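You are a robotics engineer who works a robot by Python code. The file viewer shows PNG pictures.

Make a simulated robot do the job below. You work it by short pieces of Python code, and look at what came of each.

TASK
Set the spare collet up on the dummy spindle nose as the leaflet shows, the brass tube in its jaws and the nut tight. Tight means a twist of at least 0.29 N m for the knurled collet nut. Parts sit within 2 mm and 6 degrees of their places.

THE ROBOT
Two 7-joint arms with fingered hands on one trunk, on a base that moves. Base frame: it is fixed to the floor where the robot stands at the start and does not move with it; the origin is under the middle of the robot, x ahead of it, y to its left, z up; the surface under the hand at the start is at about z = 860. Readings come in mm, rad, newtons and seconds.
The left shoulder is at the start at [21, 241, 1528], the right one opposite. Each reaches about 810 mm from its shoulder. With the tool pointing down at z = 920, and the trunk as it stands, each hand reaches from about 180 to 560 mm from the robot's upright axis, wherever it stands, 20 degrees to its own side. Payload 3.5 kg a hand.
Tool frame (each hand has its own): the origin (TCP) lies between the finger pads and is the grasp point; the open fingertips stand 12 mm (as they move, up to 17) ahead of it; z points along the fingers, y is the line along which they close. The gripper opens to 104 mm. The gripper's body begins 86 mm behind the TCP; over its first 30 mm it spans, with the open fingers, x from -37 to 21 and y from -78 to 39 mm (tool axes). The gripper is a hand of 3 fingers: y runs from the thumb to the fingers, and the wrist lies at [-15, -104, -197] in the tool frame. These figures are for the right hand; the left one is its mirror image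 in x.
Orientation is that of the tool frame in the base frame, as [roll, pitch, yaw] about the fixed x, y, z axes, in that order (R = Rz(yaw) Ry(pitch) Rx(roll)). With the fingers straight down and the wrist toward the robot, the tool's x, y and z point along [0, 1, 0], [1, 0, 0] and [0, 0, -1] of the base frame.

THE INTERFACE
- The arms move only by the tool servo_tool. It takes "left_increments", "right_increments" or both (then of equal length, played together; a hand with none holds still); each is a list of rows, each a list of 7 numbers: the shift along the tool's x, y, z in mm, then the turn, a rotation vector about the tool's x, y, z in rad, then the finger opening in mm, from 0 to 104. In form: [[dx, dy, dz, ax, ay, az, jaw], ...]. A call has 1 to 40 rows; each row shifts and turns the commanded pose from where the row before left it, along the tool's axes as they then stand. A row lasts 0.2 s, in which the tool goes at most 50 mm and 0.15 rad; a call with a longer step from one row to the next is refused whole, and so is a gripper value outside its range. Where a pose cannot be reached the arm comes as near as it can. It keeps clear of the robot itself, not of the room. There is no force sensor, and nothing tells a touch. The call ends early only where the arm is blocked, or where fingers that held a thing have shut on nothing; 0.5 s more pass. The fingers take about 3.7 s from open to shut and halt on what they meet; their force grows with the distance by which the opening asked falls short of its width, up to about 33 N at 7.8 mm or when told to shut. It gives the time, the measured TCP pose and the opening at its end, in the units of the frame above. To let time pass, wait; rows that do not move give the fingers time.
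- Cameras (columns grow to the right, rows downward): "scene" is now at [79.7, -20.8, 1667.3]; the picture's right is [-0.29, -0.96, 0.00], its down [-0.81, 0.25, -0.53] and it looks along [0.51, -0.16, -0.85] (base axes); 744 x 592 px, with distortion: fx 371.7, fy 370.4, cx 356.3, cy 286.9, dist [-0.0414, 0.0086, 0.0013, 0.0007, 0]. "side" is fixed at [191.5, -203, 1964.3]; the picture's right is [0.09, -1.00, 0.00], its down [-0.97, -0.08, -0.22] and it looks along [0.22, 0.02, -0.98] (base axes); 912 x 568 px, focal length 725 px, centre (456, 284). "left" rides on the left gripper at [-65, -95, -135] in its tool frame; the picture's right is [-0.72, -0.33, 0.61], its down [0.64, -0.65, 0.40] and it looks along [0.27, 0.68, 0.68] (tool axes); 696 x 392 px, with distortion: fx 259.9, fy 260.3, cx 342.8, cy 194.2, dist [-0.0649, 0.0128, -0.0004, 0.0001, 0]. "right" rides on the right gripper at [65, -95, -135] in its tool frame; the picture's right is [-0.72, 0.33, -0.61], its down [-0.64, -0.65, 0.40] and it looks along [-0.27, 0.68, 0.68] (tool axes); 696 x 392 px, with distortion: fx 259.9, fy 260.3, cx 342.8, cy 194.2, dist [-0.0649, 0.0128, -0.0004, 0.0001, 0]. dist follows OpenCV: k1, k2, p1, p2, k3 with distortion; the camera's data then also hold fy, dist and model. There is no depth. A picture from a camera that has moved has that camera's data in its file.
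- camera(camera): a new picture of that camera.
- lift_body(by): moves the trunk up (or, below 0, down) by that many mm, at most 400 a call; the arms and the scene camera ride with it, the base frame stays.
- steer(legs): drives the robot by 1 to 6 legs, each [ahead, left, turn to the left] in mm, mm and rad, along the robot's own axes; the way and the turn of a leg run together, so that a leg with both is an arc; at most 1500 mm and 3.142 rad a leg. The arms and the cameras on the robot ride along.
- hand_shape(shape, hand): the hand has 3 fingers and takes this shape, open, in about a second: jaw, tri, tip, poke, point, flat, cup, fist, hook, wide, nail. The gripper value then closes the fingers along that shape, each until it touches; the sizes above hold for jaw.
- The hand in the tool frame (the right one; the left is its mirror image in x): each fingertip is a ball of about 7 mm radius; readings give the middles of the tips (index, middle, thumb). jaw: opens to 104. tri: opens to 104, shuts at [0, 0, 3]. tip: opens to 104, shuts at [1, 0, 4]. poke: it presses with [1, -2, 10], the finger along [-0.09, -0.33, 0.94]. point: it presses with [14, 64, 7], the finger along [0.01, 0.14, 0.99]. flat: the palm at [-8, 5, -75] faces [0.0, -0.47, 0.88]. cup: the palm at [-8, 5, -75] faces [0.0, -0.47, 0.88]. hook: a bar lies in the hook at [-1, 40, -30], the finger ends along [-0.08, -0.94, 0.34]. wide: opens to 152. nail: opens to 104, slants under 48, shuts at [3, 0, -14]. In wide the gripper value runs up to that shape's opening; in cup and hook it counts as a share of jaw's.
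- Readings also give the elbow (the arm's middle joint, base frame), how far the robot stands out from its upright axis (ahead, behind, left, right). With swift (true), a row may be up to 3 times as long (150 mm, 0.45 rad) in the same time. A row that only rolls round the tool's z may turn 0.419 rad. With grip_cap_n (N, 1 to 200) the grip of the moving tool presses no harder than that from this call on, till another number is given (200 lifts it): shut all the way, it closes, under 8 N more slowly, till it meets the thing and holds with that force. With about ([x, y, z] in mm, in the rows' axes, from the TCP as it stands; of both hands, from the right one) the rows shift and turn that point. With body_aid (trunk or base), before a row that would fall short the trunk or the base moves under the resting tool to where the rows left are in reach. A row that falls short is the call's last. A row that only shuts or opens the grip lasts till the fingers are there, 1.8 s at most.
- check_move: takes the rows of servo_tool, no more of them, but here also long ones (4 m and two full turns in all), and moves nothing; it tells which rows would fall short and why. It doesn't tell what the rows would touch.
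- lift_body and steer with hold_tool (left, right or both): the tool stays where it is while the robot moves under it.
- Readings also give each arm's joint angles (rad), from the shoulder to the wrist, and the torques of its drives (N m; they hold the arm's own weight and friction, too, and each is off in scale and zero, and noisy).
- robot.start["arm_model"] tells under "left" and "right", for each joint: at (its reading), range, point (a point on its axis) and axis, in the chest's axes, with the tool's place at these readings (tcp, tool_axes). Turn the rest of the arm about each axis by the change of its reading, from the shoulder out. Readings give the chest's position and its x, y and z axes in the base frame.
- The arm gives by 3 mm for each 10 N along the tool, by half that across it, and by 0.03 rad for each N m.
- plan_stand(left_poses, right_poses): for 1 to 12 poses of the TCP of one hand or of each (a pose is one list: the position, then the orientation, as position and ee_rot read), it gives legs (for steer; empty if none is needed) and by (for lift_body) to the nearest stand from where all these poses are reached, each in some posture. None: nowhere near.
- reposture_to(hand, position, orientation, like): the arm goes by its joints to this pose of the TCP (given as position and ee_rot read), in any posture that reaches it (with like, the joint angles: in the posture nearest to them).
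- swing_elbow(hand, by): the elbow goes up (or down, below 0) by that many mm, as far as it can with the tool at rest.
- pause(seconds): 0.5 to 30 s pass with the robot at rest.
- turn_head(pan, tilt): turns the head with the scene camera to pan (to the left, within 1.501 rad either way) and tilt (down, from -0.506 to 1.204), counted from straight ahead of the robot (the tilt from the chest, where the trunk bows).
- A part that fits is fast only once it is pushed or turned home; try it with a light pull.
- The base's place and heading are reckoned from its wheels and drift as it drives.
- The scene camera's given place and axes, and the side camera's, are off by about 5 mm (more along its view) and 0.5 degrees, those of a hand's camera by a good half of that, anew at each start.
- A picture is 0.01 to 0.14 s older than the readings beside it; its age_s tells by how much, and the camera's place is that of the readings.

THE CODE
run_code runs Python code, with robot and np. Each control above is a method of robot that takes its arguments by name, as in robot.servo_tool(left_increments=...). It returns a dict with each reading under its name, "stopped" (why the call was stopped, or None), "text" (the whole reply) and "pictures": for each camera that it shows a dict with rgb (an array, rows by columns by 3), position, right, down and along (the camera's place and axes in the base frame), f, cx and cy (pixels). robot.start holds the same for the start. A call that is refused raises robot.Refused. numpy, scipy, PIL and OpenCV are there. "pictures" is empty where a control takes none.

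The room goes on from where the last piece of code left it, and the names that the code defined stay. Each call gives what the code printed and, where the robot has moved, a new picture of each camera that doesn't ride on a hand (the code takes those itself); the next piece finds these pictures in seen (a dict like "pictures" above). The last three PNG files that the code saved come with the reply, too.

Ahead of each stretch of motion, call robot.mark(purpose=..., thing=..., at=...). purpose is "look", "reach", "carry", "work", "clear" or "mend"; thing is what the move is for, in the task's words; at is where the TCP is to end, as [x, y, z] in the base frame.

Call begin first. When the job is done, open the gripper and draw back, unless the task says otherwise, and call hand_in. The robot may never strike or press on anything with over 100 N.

Request:
begin()

```text
The code runs in /workdir/runs/start0.
time_s: 0.0
left_position: [342.0, -56.5, 1196.3]
left_ee_rot: [3.142, 0.001, 1.57]
left_finger_gap: 103.5
left_shape: jaw
left_fingertips: [[-6.4, 58.3, 2.4], [11.5, 58.1, 4.6], [0.5, -59.3, 2.9]]
left_joint angles: [0.358, -0.113, -1.023, 1.923, -0.319, -1.85, 0.906]
left_joint torques: [7.72, -6.35, 1.63, 4.42, -0.44, 0.37, 0.04]
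left_elbow: [138.9, 183.0, 1255.7]
right_position: [312.2, -378.9, 1095.0]
right_ee_rot: [-3.14, 0.001, 1.571]
right_finger_gap: 103.3
right_shape: jaw
right_fingertips: [[5.7, 58.1, 2.9], [-10.8, 59.4, 4.7], [0.6, -59.6, 2.3]]
right_joint angles: [-0.529, 0.742, 0.145, 2.11, 0.511, -0.916, 0.328]
right_joint torques: [1.27, 6.92, 4.34, 4.31, -0.1, 0.57, -0.06]
right_elbow: [-64.7, -447.9, 1325.0]
trunk travel left (down, up): [-622.0, 132.0]
robot x, y, heading: [2.2, 1.7, -0.001]
stands out: [418.0, 240.0, 299.0, 520.0]
chest position: [1.0, -0.4, 1528.5]
chest axes: [[1.0, 0.0, -0.0038], [0.0, 1.0, 0.0], [0.0038, 0.0, 1.0]]
head pan, tilt: [-0.298, 1.009]
at 0 s; pictures: scene, side
```

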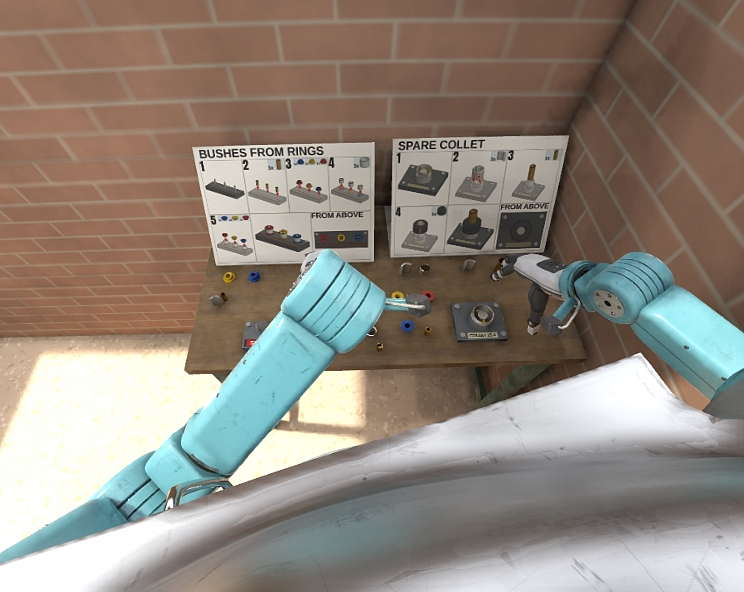

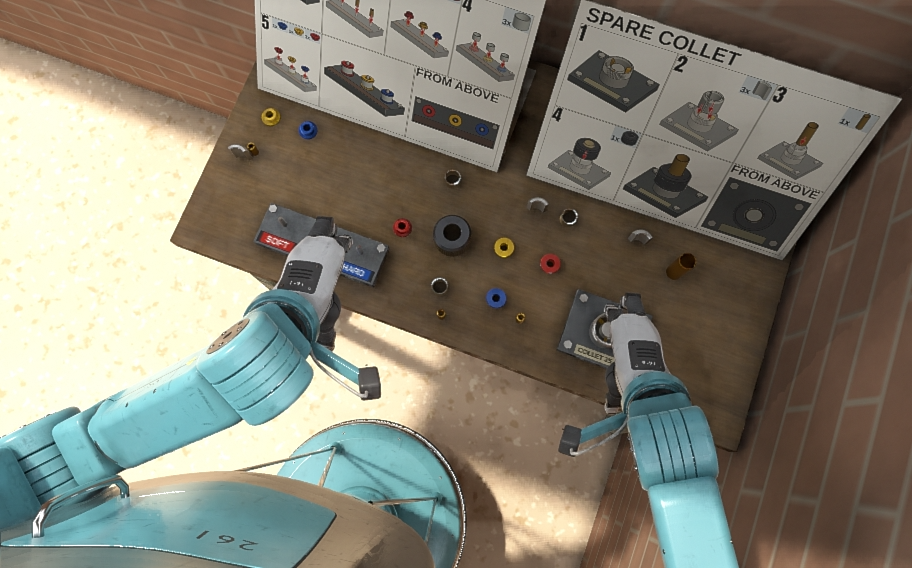

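```python
import cv2, json
from PIL import Image
print({k:(v if k not in('pictures','text') else None) for k,v in robot.start.items()})
P={}
for c in ['scene','side','left','right']:
    r=robot.camera(camera=c)
    P[c]=r['pictures'][c]
    print(c,{k:v for k,v in P[c].items() if k!='rgb'})
    Image.fromarray(P[c]['rgb']).save(c+'0.png')
def crop(p,x0,y0,x1,y1,s,name):
    im=p['rgb'] if isinstance(p,dict) else p
    Image.fromarray(im[y0:y1,x0:x1]).resize(((x1-x0)*s,(y1-y0)*s),Image.BICUBIC).save(name)
crop(P['side'],520,0,912,270,4,'a.png')
```

```text
{'stopped': None, 'text': None, 'time_s': 0.0, 'left_position': [342.0, -56.5, 1196.3], 'left_ee_rot': [3.142, 0.001, 1.57], 'left_finger_gap': 103.5, 'left_shape': 'jaw', 'left_fingertips': [[-6.4, 58.3, 2.4], [11.5, 58.1, 4.6], [0.5, -59.3, 2.9]], 'left_joint angles': [0.358, -0.113, -1.023, 1.923, -0.319, -1.85, 0.906], 'left_joint torques': [7.72, -6.35, 1.63, 4.42, -0.44, 0.37, 0.04], 'left_elbow': [138.9, 183.0, 1255.7], 'right_position': [312.2, -378.9, 1095.0], 'right_ee_rot': [-3.14, 0.001, 1.571], 'right_finger_gap': 103.3, 'right_shape': 'jaw', 'right_fingertips': [[5.7, 58.1, 2.9], [-10.8, 59.4, 4.7], [0.6, -59.6, 2.3]], 'right_joint angles': [-0.529, 0.742, 0.145, 2.11, 0.511, -0.916, 0.328], 'right_joint torques': [1.27, 6.92, 4.34, 4.31, -0.1, 0.57, -0.06], 'right_elbow': [-64.7, -447.9, 1325.0], 'trunk travel left (down, up)': [-622.0, 132.0], 'robot x, y, heading': [2.2, 1.7, -0.001], 'stands out': [418.0, 240.0, 299.0, 520.0], 'chest position': [1.0, -0.4, 1528.5], 'chest axes': [[1.0, 0.0, -0.0038], [0.0, 1.0, 0.0], [0.0038, 0.0, 1.0]], 'head pan, tilt': [-0.298, 1.009], 'pictures': None, 'arm_model': {'left': {'at': [0.35832, -0.11345, -1.02329, 1.92353, -0.31922, -1.84987, 0.90652], 'range': [[-1.15192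, 2.96706], [-0.40143, 2.56563], [-2.56563, 2.56563], [0.03491, 2.51327], [-2.86234, 2.86234], [-2.00713, 2.00713], [-3.00197, 3.00197]], 'point': [[20.0, 173.5, 0.0], [20.0, 240.5, 0.0], [51.5, 230.3, -84.2], [138.1, 182.0, -272.8], [179.2, 103.1, -243.7], [237.0, -40.2, -134.3], [270.2, -40.2, -178.1]], 'axis': [[0.0, -1.0, 0.0], [0.9365, 0.0, 0.3506], [-0.3484, 0.1132, 0.9305], [-0.8203, -0.5172, -0.2442], [-0.3053, 0.757, -0.5777], [-0.6271, -0.6164, -0.4763], [-0.6048, -0.0001, 0.7964]], 'slides': [False, False, False, False, False, False, False], 'tcp': [342.2, -55.3, -331.2], 'tool_axes': [[0.0001, 1.0, 0.0001], [1.0, -0.0001, 0.0037], [0.0037, 0.0001, -1.0]]}, 'right': {'at': [-0.52953, 0.74229, 0.14416, 2.1094, 0.51138, -0.91595, 0.32742], 'range': [[-1.15192, 2.96706], [-0.40143, 2.56563], [-2.56563, 2.56563], [0.03491, 2.51327], [-2.86234, 2.86234], [-2.00713, 2.00713], [-3.00197, 3.00197]], 'point': [[20.0, -173.5, 0.0], [20.0, -240.5, 0.0], [-13.7, -301.7, -57.5], [-66.3, -447.4, -203.8], [23.9, -442.9, -228.3], [206.8, -394.4, -234.2], [240.0, -394.5, -278.0]], 'axis': [[0.0, -1.0, 0.0], [-0.863, 0.0, 0.5052], [-0.3723, -0.676, -0.636], [0.214, -0.7293, 0.6499], [0.9662, 0.2558, -0.0311], [0.2569, -0.9465, 0.1952], [0.6048, -0.0001, -0.7964]], 'slides': [False, False, False, False, False, False, False], 'tcp': [311.9, -379.4, -431.1], 'tool_axes': [[-0.0008, 1.0, -0.0007], [1.0, 0.0008, 0.0037], [0.0037, -0.0007, -1.0]]}}}
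scene {'position': array([  79.7,  -20.8, 1667.3]), 'right': array([-0.2932, -0.956 ,  0.    ]), 'down': array([-0.8086,  0.248 , -0.5336]), 'along': array([ 0.5102, -0.1565, -0.8457]), 'f': 371.7, 'cx': 356.3, 'cy': 286.9, 'fy': 370.4, 'dist': array([-0.0414,  0.0086,  0.0013,  0.0007,  0.    ]), 'model': 'radial', 'age_s': 0.035}
side {'position': array([ 191.5, -203. , 1964.3]), 'right': array([ 0.0858, -0.9963,  0.    ]), 'down': array([-0.9722, -0.0838, -0.2185]), 'along': array([ 0.2177,  0.0188, -0.9758]), 'f': 724.7, 'cx': 456.0, 'cy': 284.0, 'age_s': 0.11}
left {'position': array([ 247.3, -120. , 1330.4]), 'right': array([-0.3269, -0.7188, -0.6136]), 'down': array([-0.652 ,  0.6416, -0.4041]), 'along': array([ 0.6842,  0.268 , -0.6784]), 'f': 259.9, 'cx': 342.8, 'cy': 194.2, 'fy': 260.3, 'dist': array([-0.0649,  0.0128, -0.0004,  0.0001,  0.    ]), 'model': 'radial', 'age_s': 0.029}
right {'position': array([ 216.6, -314.9, 1231.4]), 'right': array([ 0.3265, -0.7184,  0.6142]), 'down': array([-0.6522, -0.6416, -0.4036]), 'along': array([ 0.6841, -0.2689, -0.6781]), 'f': 259.9, 'cx': 342.8, 'cy': 194.2, 'fy': 260.3, 'dist': array([-0.0649,  0.0128, -0.0004,  0.0001,  0.    ]), 'model': 'radial', 'age_s': 0.031}
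at 0 s; pictures: left0.png, right0.png, a.png
```

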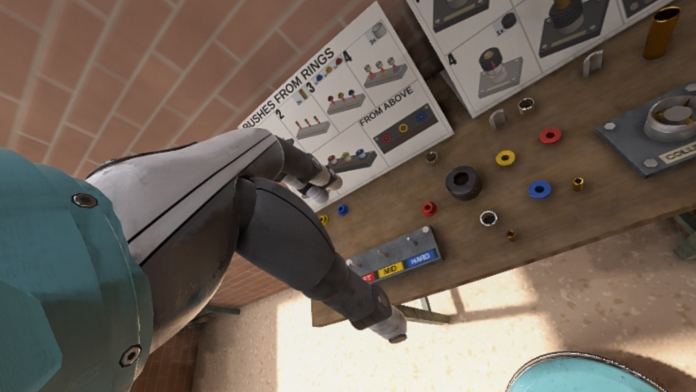

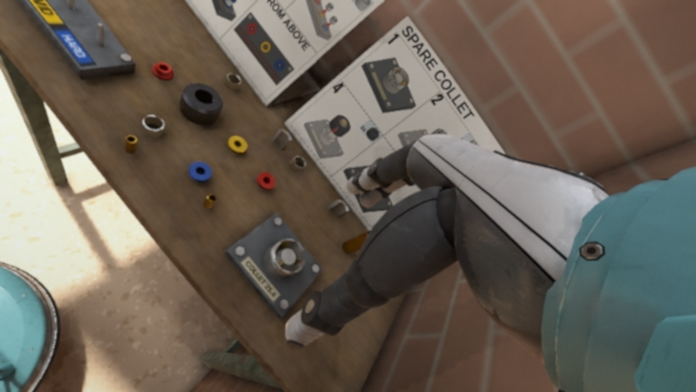

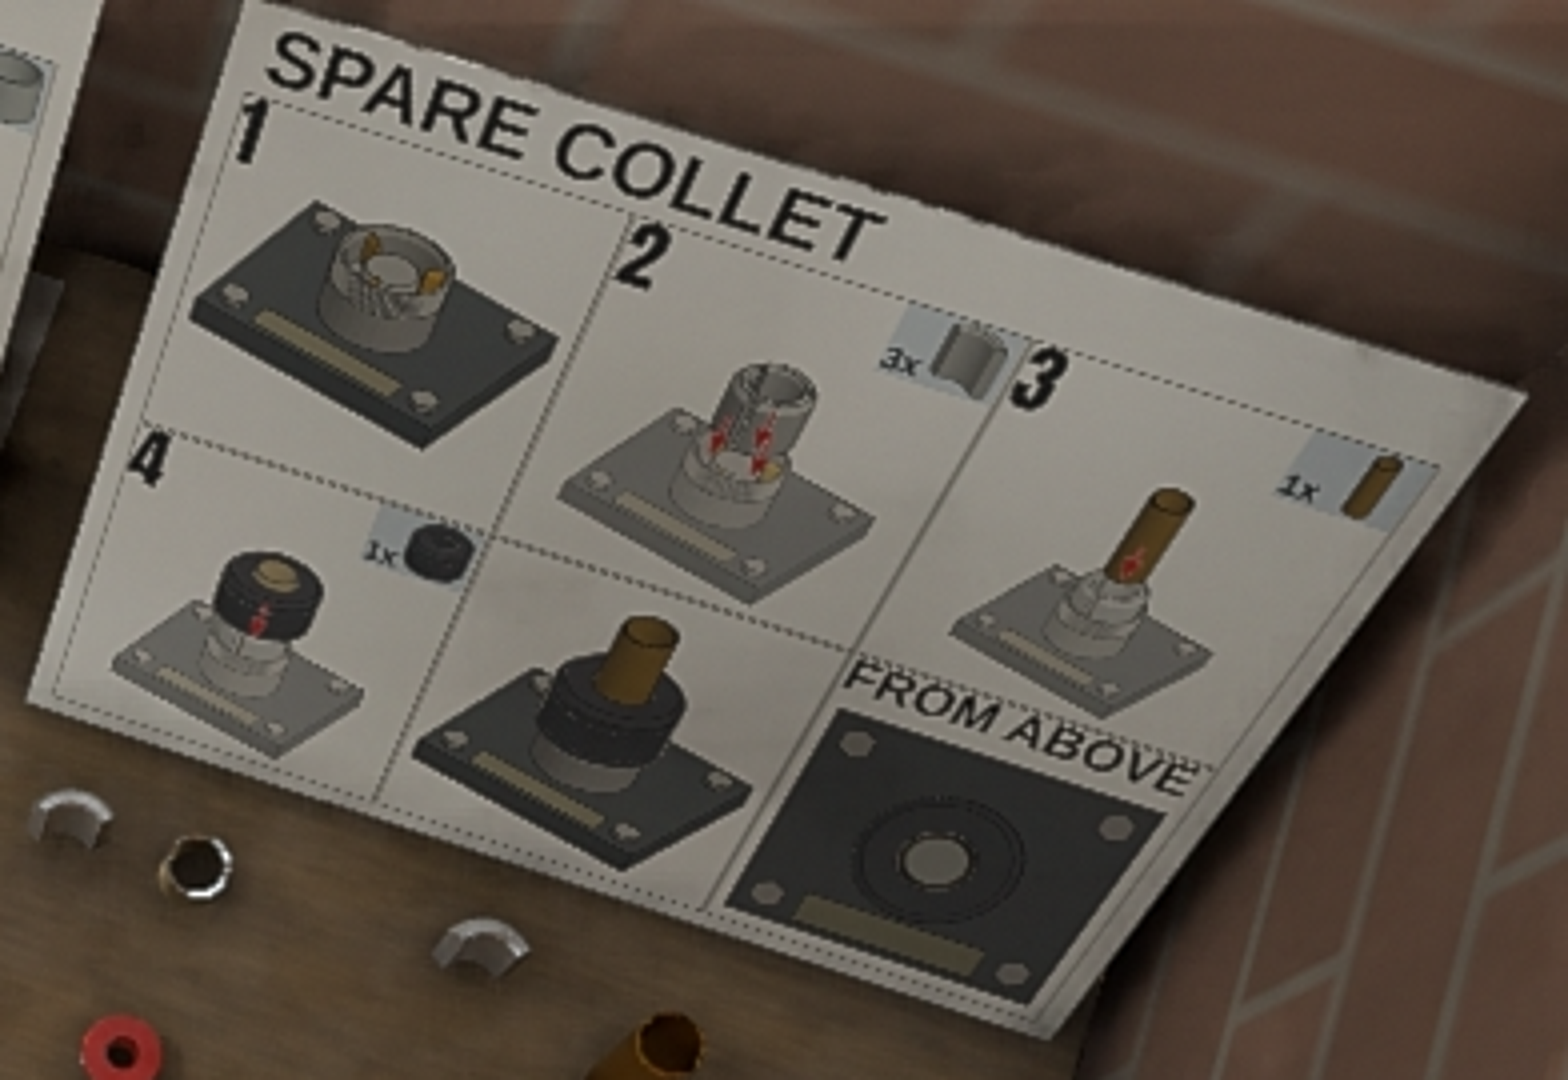

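```python
crop(P['side'],400,160,720,380,5,'a.png')
crop(P['scene'],380,125,600,355,6,'b.png')
crop(P['left'],430,0,696,200,6,'c.png')
```

```text
at 0 s; pictures: a.png, b.png, c.png
```

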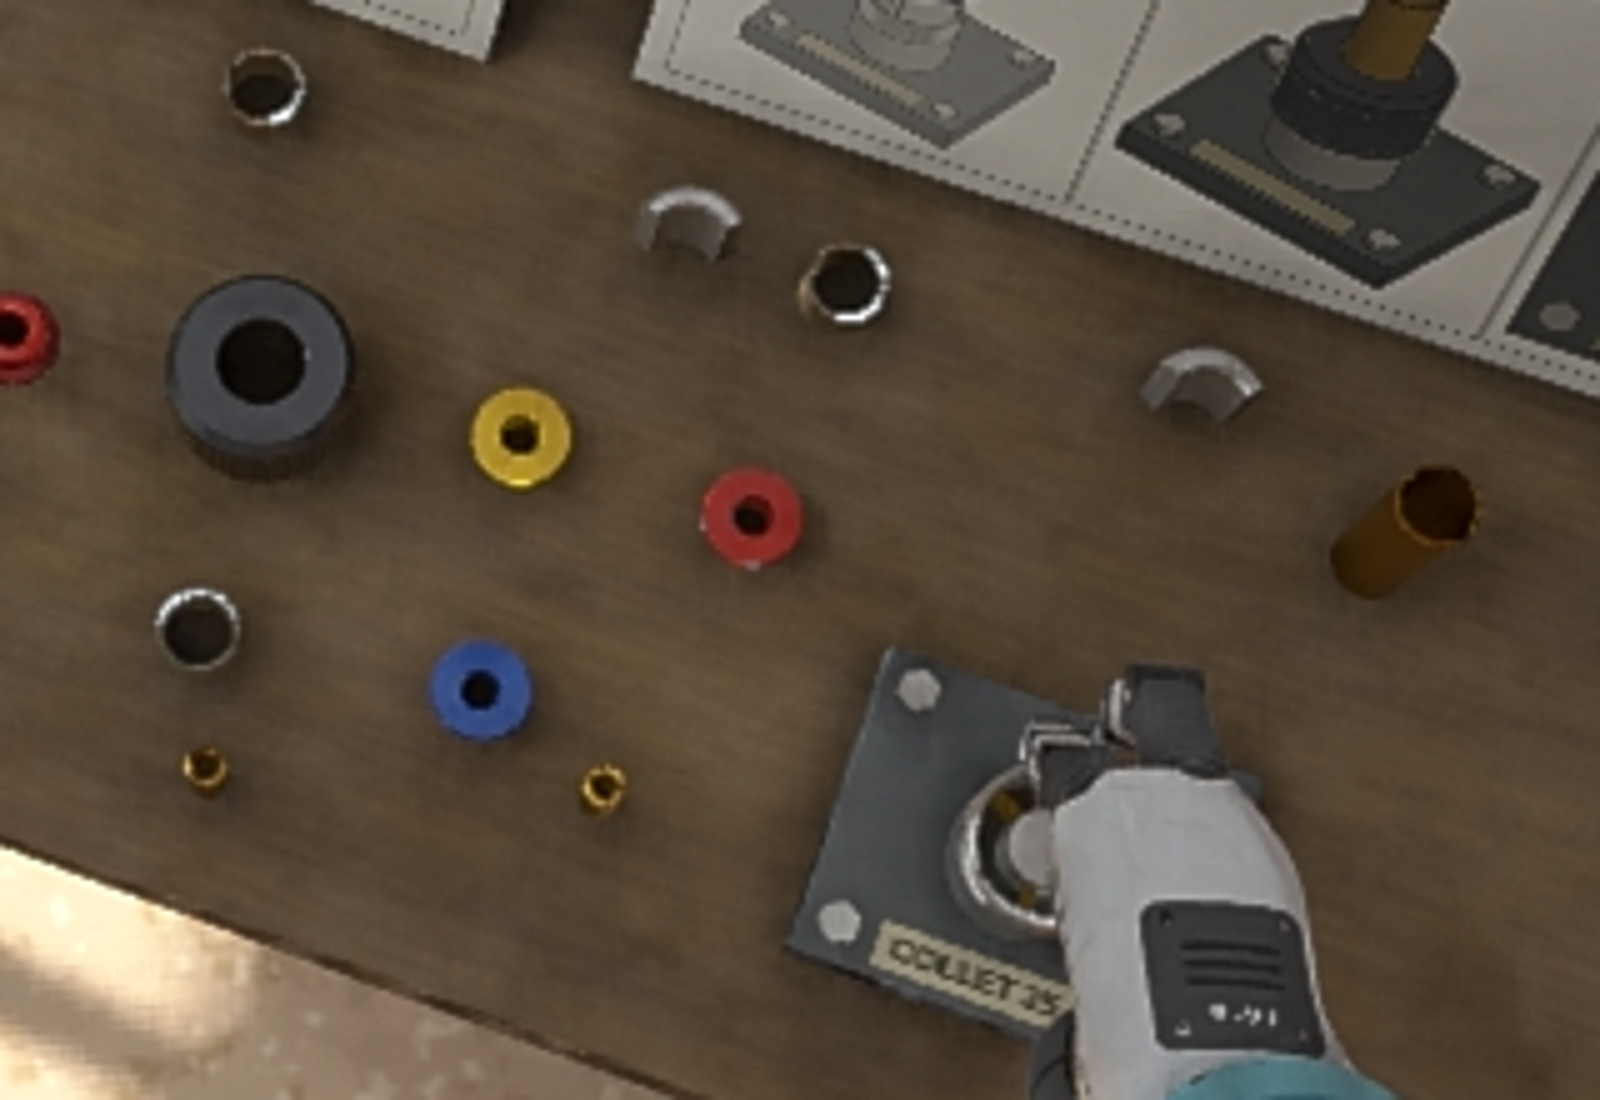

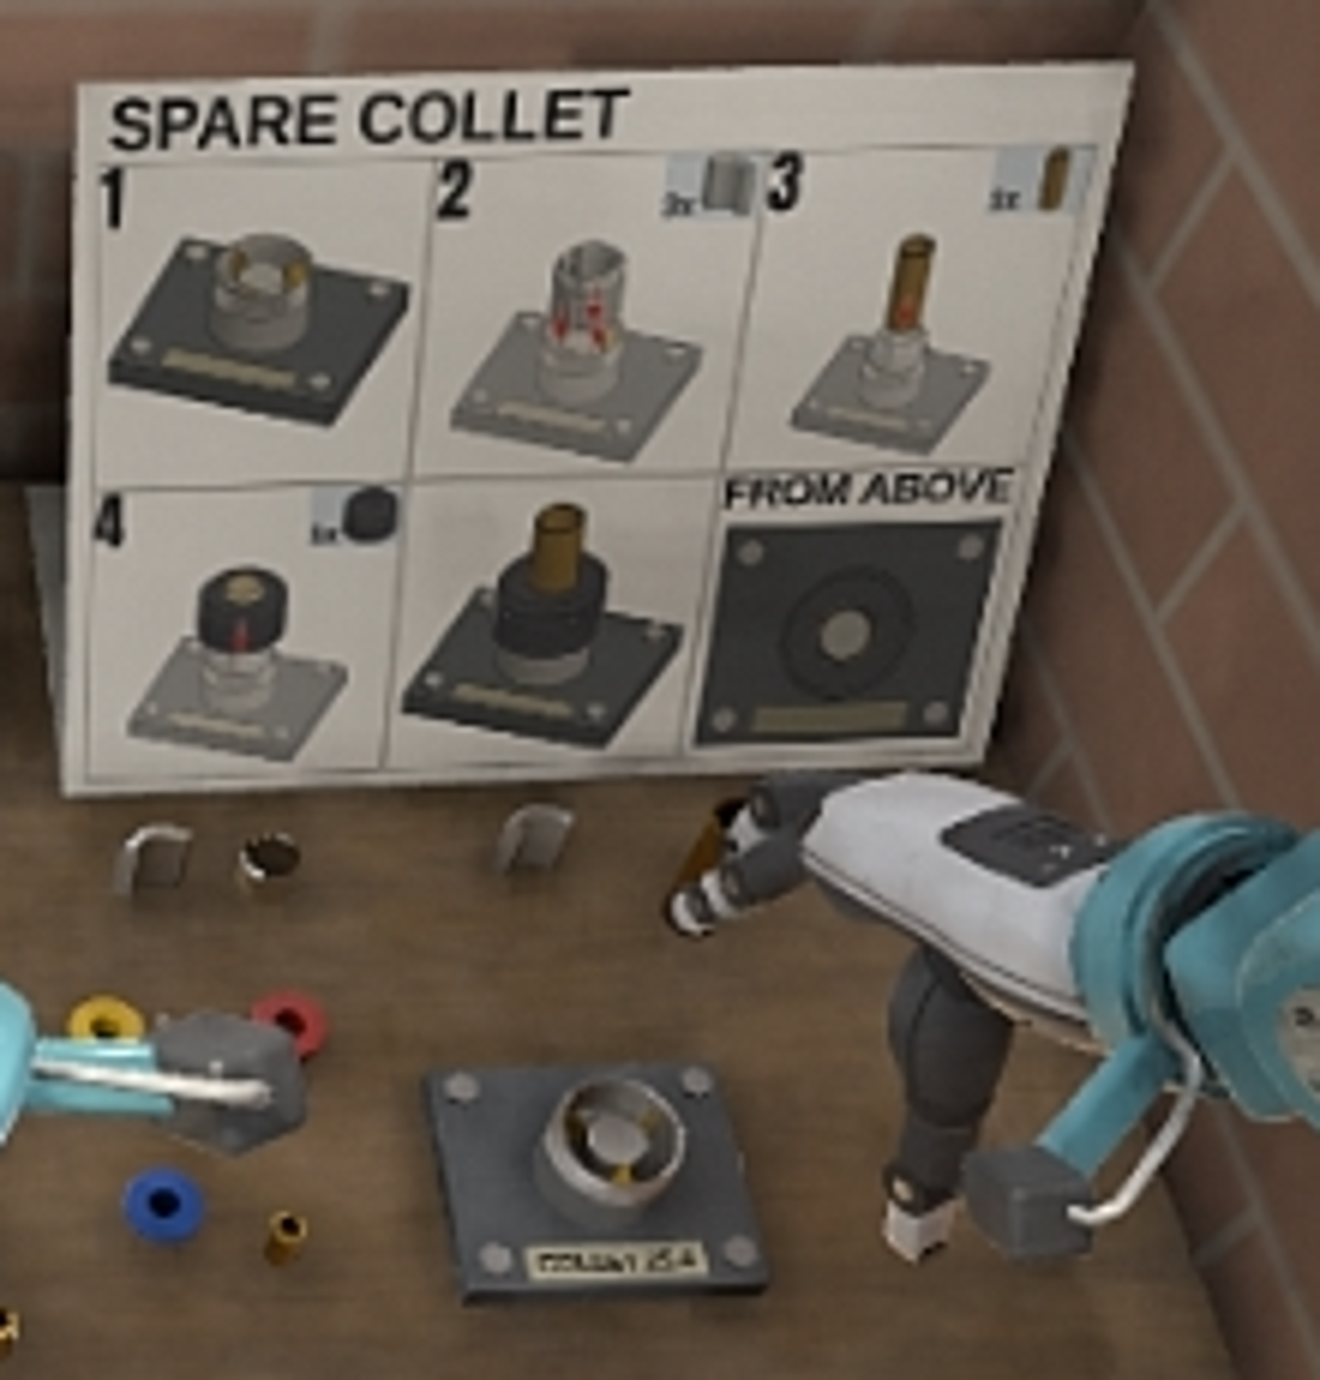

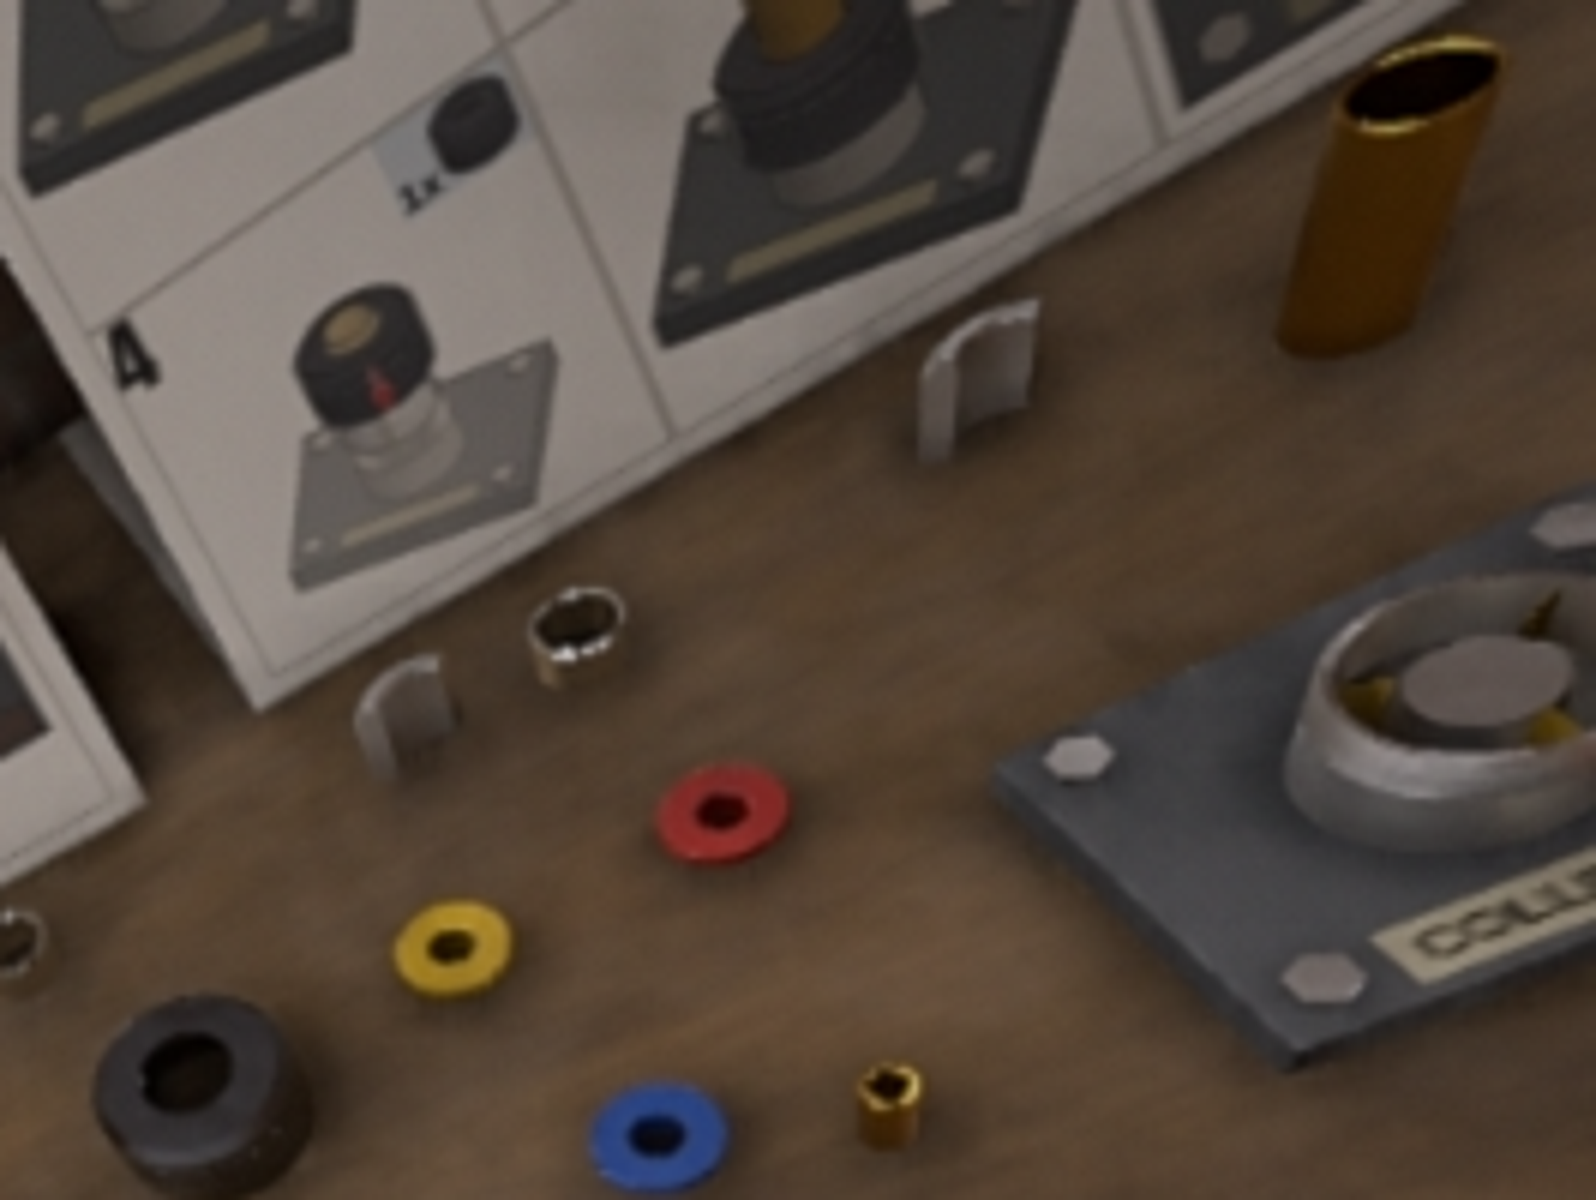

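```python
crop(P['right'],170,70,390,330,5,'a.png')
crop(P['side'],210,95,330,185,10,'b.png')
crop(P['side'],560,40,800,170,7,'c.png')
```

```text
at 0 s; pictures: a.png, b.png, c.png
```

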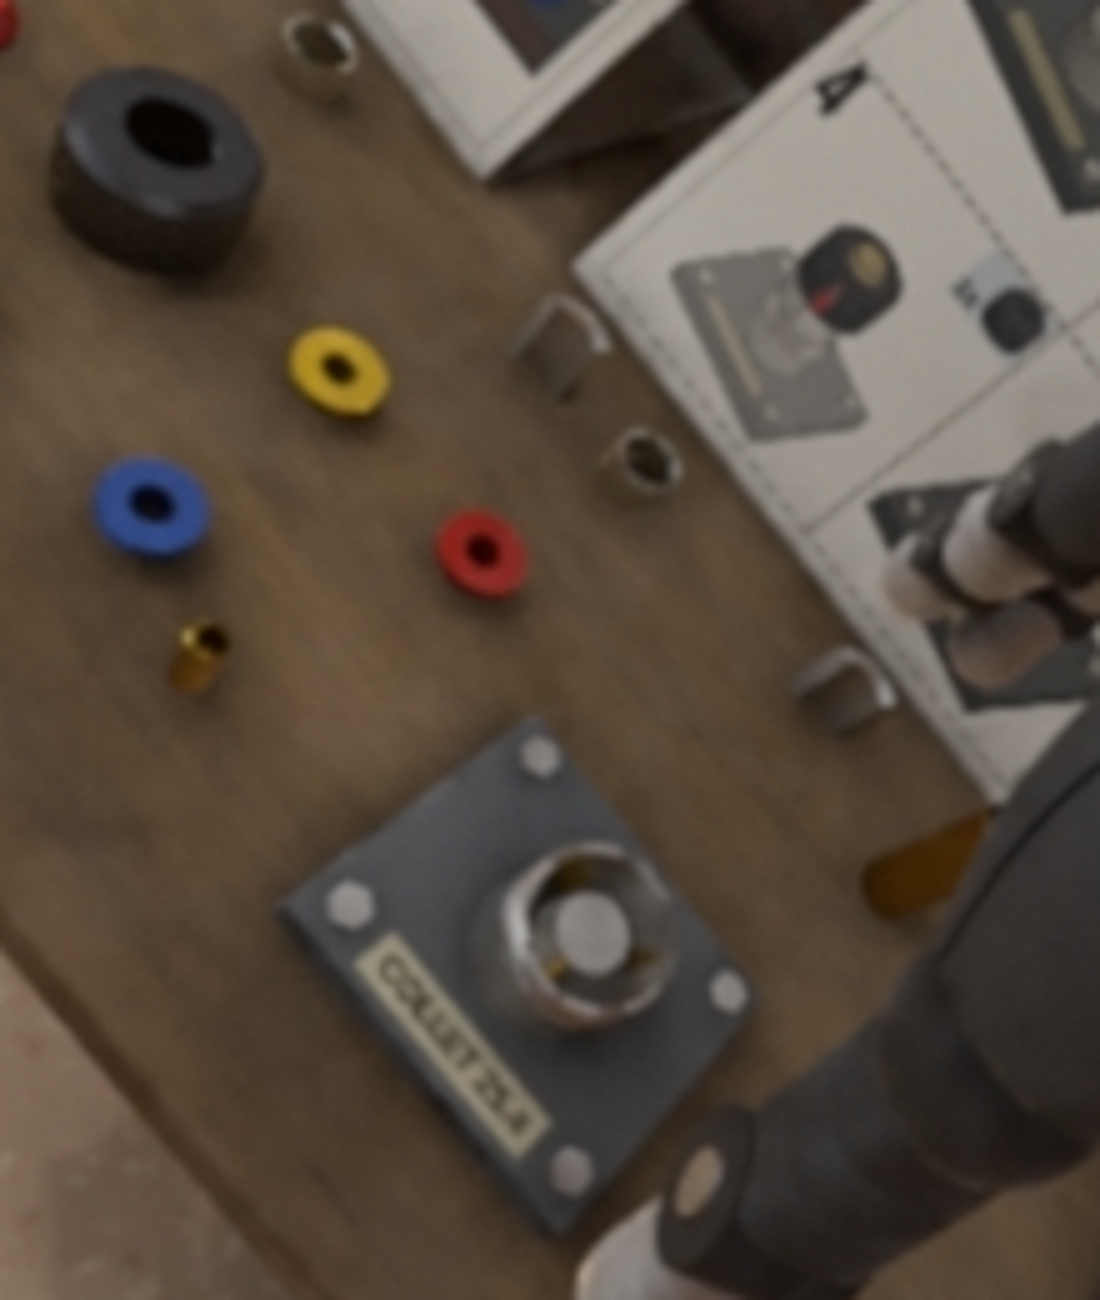

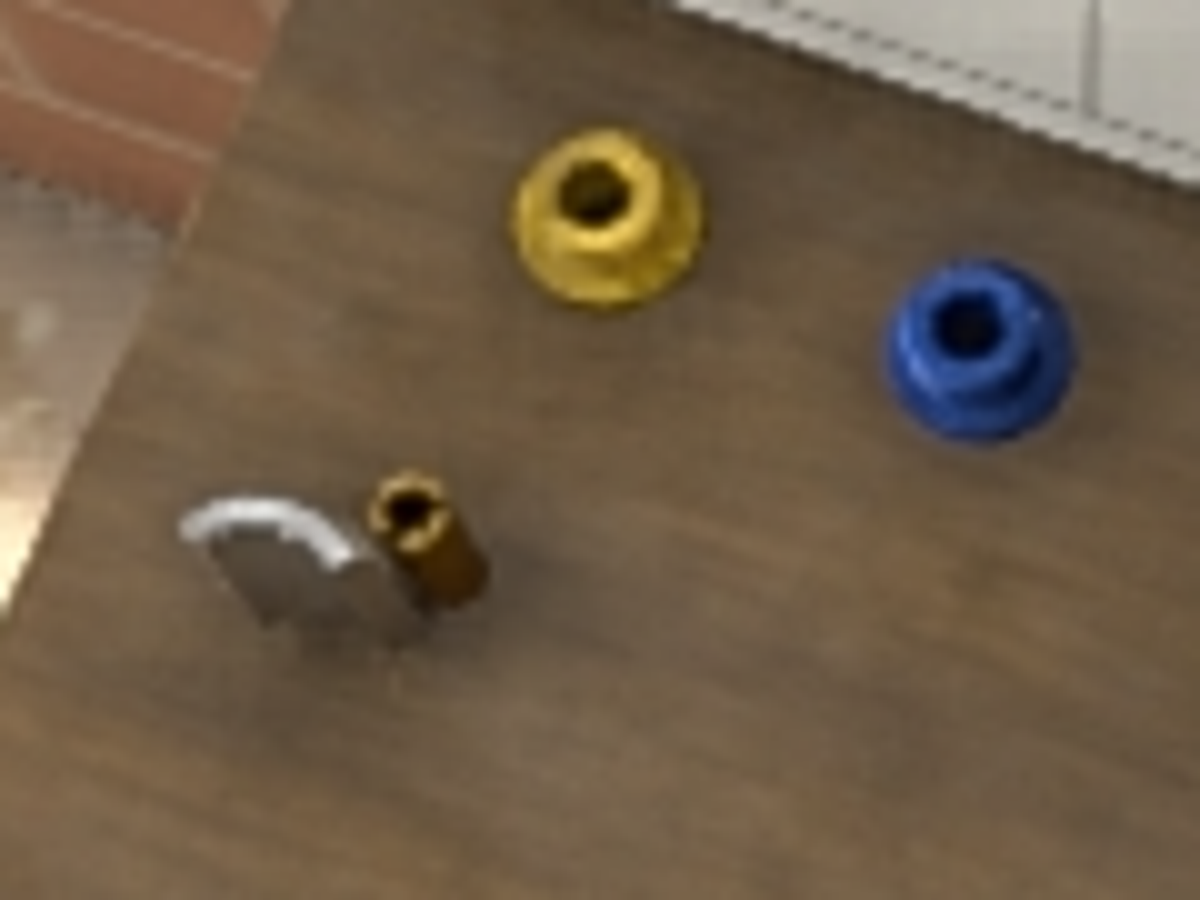

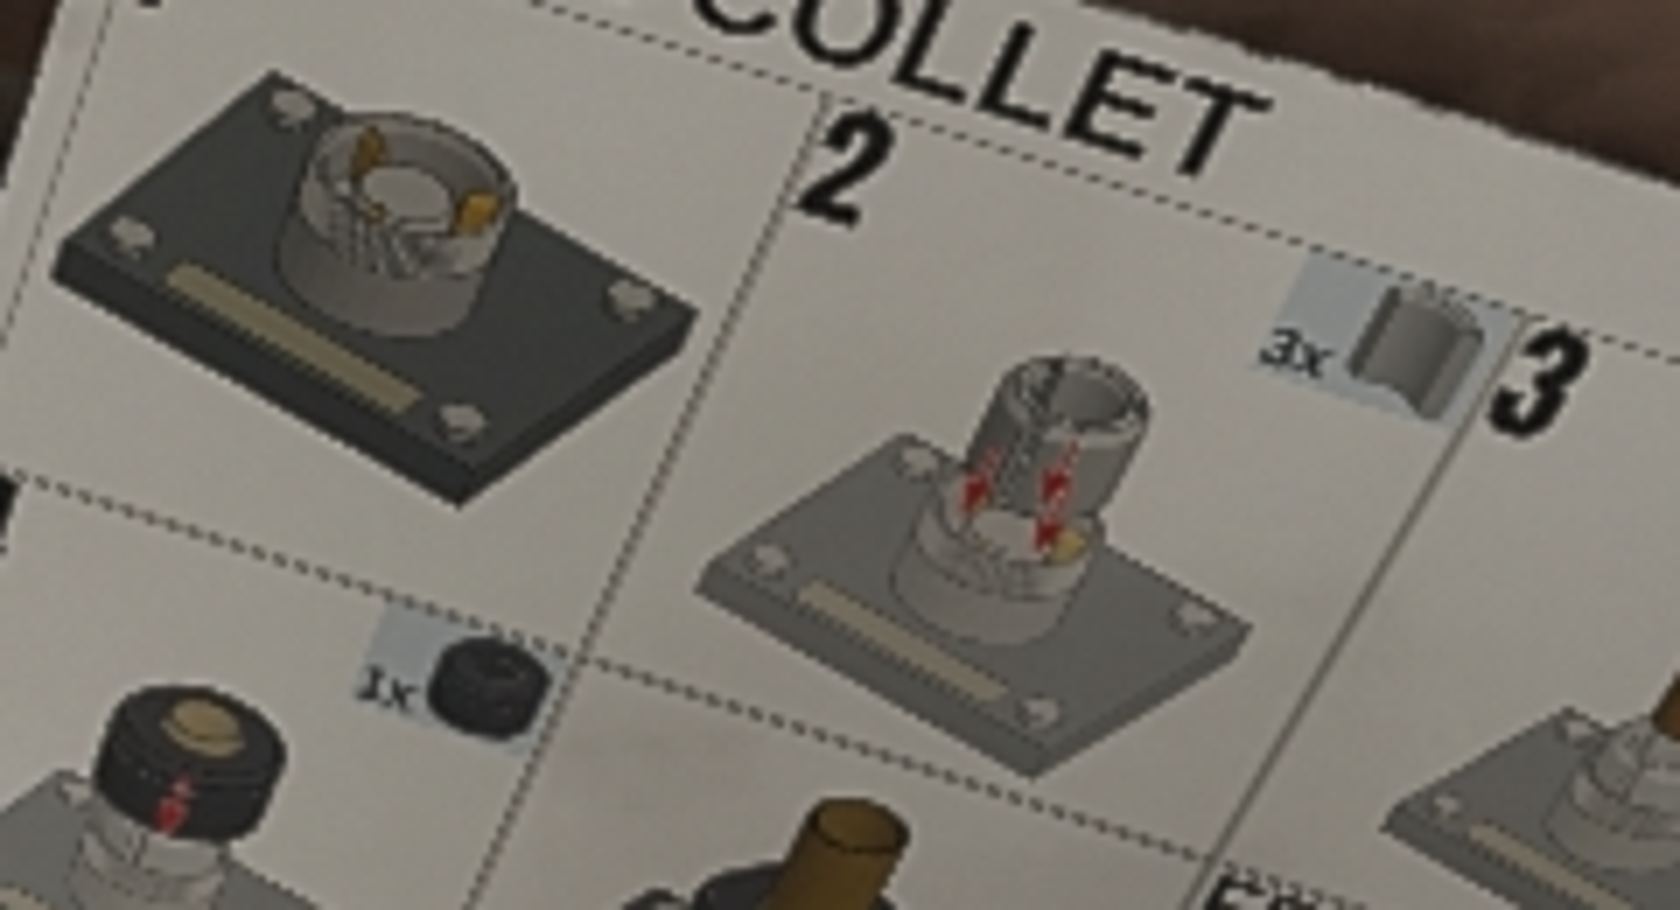

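```python
from scipy.spatial.transform import Rotation as Rot
from scipy.optimize import least_squares
np.set_printoptions(precision=2,suppress=True,linewidth=150)
def camR(p):
    R=np.array([p['right'],p['down'],p['along']]).T
    u,s,vt=np.linalg.svd(R); return u@vt
def proj_raw(p,X,pos,R):
    X=np.atleast_2d(X); Y=(X-pos)@R
    x=Y[:,0]/Y[:,2]; y=Y[:,1]/Y[:,2]
    d=p.get('dist',np.zeros(5)); r2=x*x+y*y
    k=1+d[0]*r2+d[1]*r2*r2+d[4]*r2**3
    xd=x*k+2*d[2]*x*y+d[3]*(r2+2*x*x); yd=y*k+d[2]*(r2+2*y*y)+2*d[3]*x*y
    return np.c_[p['f']*xd+p['cx'],p.get('fy',p['f'])*yd+p['cy']]
CAL={c:np.zeros(6) for c in ['scene','side','left','right']}
def campose(p,c,cal=None):
    cal=CAL[c] if cal is None else cal
    R=camR(p); return p['position']+R@cal[:3], R@Rot.from_rotvec(cal[3:]).as_matrix()
def proj(p,X,cal=None):
    return proj_raw(p,X,*campose(p,p['name'],cal))
def ray(p,uv):
    pos,R=campose(p,p['name'])
    K=np.array([[p['f'],0,p['cx']],[0,p.get('fy',p['f']),p['cy']],[0,0,1.]])
    n=cv2.undistortPointsIter(np.array(uv,float).reshape(1,1,2),K,np.array(p.get('dist',np.zeros(5)),float),None,None,(3,50,1e-9)).ravel()
    d=R@np.r_[n,1]; return pos,d/np.linalg.norm(d)
def onz(p,uv,z):
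    o,d=ray(p,uv); return o+d*(z-o[2])/d[2]
for c in P: P[c]['name']=c
OBS=[]
def add(p,x0,y0,s,d,sig=0.4):
    for k,(X,Y) in d.items(): OBS.append((p,k,np.array([x0+X/s-.5,y0+Y/s-.5]),sig))
add(P['side'],400,160,5,dict(yel=(521,435),red=(751,517),blu=(481,690),nut=(261,361),s1=(850,284),s2=(266,88),b1=(604,785),tube=(1440,505),BL=(918,689),FL=(839,921)))
add(P['scene'],380,125,6,dict(BL=(460,1085),BR=(697,1079),FL=(496,1256),FR=(740,1251),blu=(163,1203),b1=(289,1224),s1=(270,855),red=(290,1023),boss=(614,1137)))
add(P['left'],430,0,6,dict(BL=(1079,757),FL=(1324,977),BR=(1570,523),red=(722,811),yel=(452,946),blu=(658,1136),b1=(889,1085),s1=(577,622),nut=(188,1073),tube=(1420,85),boss=(1487,680)))
add(P['right'],170,70,5,dict(BL=(540,756),FL=(351,903),BR=(728,990),FR=(571,1170),yel=(339,369),red=(482,551),blu=(151,505),b1=(206,638),s1=(647,459),s2=(320,45),nut=(169,132),boss=(592,932)))
PT={}
def bundle(verbose=True):
    names=sorted({o[1] for o in OBS}); cams=list(CAL)
    x0=[CAL[c] for c in cams]
    for n in names:
        if n not in PT:
            o=[o for o in OBS if o[1]==n][0]; PT[n]=onz(o[0],o[2],880)
    x0=np.concatenate(x0+[PT[n] for n in names])
    sg={'scene':[4,4,6,.008,.008,.008],'side':[4,4,6,.008,.008,.008],'left':[2,2,3,.005,.005,.005],'right':[2,2,3,.005,.005,.005]}
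    def f(x):
        r=[x[6*i:6*i+6]/sg[c] for i,c in enumerate(cams)]
        for p,n,uv,s in OBS:
            i=cams.index(p['name']); j=24+3*names.index(n)
            r.append((proj(p,x[j:j+3],x[6*i:6*i+6])[0]-uv)/s)
        return np.concatenate(r)
    s=least_squares(f,x0,x_scale='jac')
    for i,c in enumerate(cams): CAL[c]=s.x[6*i:6*i+6]
    cov=np.sqrt(np.diag(np.linalg.inv(s.jac.T@s.jac)))
    for j,n in enumerate(names): PT[n]=s.x[24+3*j:27+3*j]
    if verbose:
        print('rms',np.sqrt(np.mean(s.fun[24:]**2)))
        for c in cams: print(c,CAL[c][:3],np.degrees(CAL[c][3:]))
        for j,n in enumerate(names): print(n,PT[n],cov[24+3*j:27+3*j])
bundle()
crop(P['scene'],195,260,275,320,14,'a.png')
crop(P['scene'],440,290,520,350,16,'b.png')
crop(P['right'],220,205,330,320,10,'c.png')
```

```text
rms 0.39902118203208004
scene [-1.85  0.58  1.88] [-0.07 -0.31  0.1 ]
side [0.05 0.11 0.04] [ 0.17 -0.01 -0.33]
left [-0.02  0.03 -0.91] [-0.05  0.07 -0.02]
right [0.31 0.11 0.53] [-0.11  0.05  0.11]
BL [ 434.82 -378.09  874.3 ] [3.1  2.52 4.92]
BR [ 410.73 -472.42  872.15] [3.31 3.56 5.84]
FL [ 360.83 -357.7   875.35] [2.67 2.36 4.89]
FR [ 335.92 -451.81  872.35] [ 3.96  4.91 10.58]
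b1 [ 394.18 -283.05  883.23] [2.76 2.1  4.61]
blu [ 423.65 -244.42  868.42] [2.94 2.09 4.76]
boss [ 384.25 -413.97  900.44] [2.9  2.79 5.03]
nut [ 515.34 -168.05  892.3 ] [3.48 2.13 4.68]
red [ 485.97 -324.17  869.38] [3.38 2.35 4.93]
s1 [ 563.64 -348.81  874.46] [3.91 2.53 4.97]
s2 [ 611.33 -160.45  875.09] [4.24 2.35 5.15]
tube [ 493.27 -520.84  925.27] [3.45 3.33 4.65]
yel [ 506.11 -250.59  868.98] [3.49 2.18 4.94]
at 0 s; pictures: a.png, b.png, c.png
```

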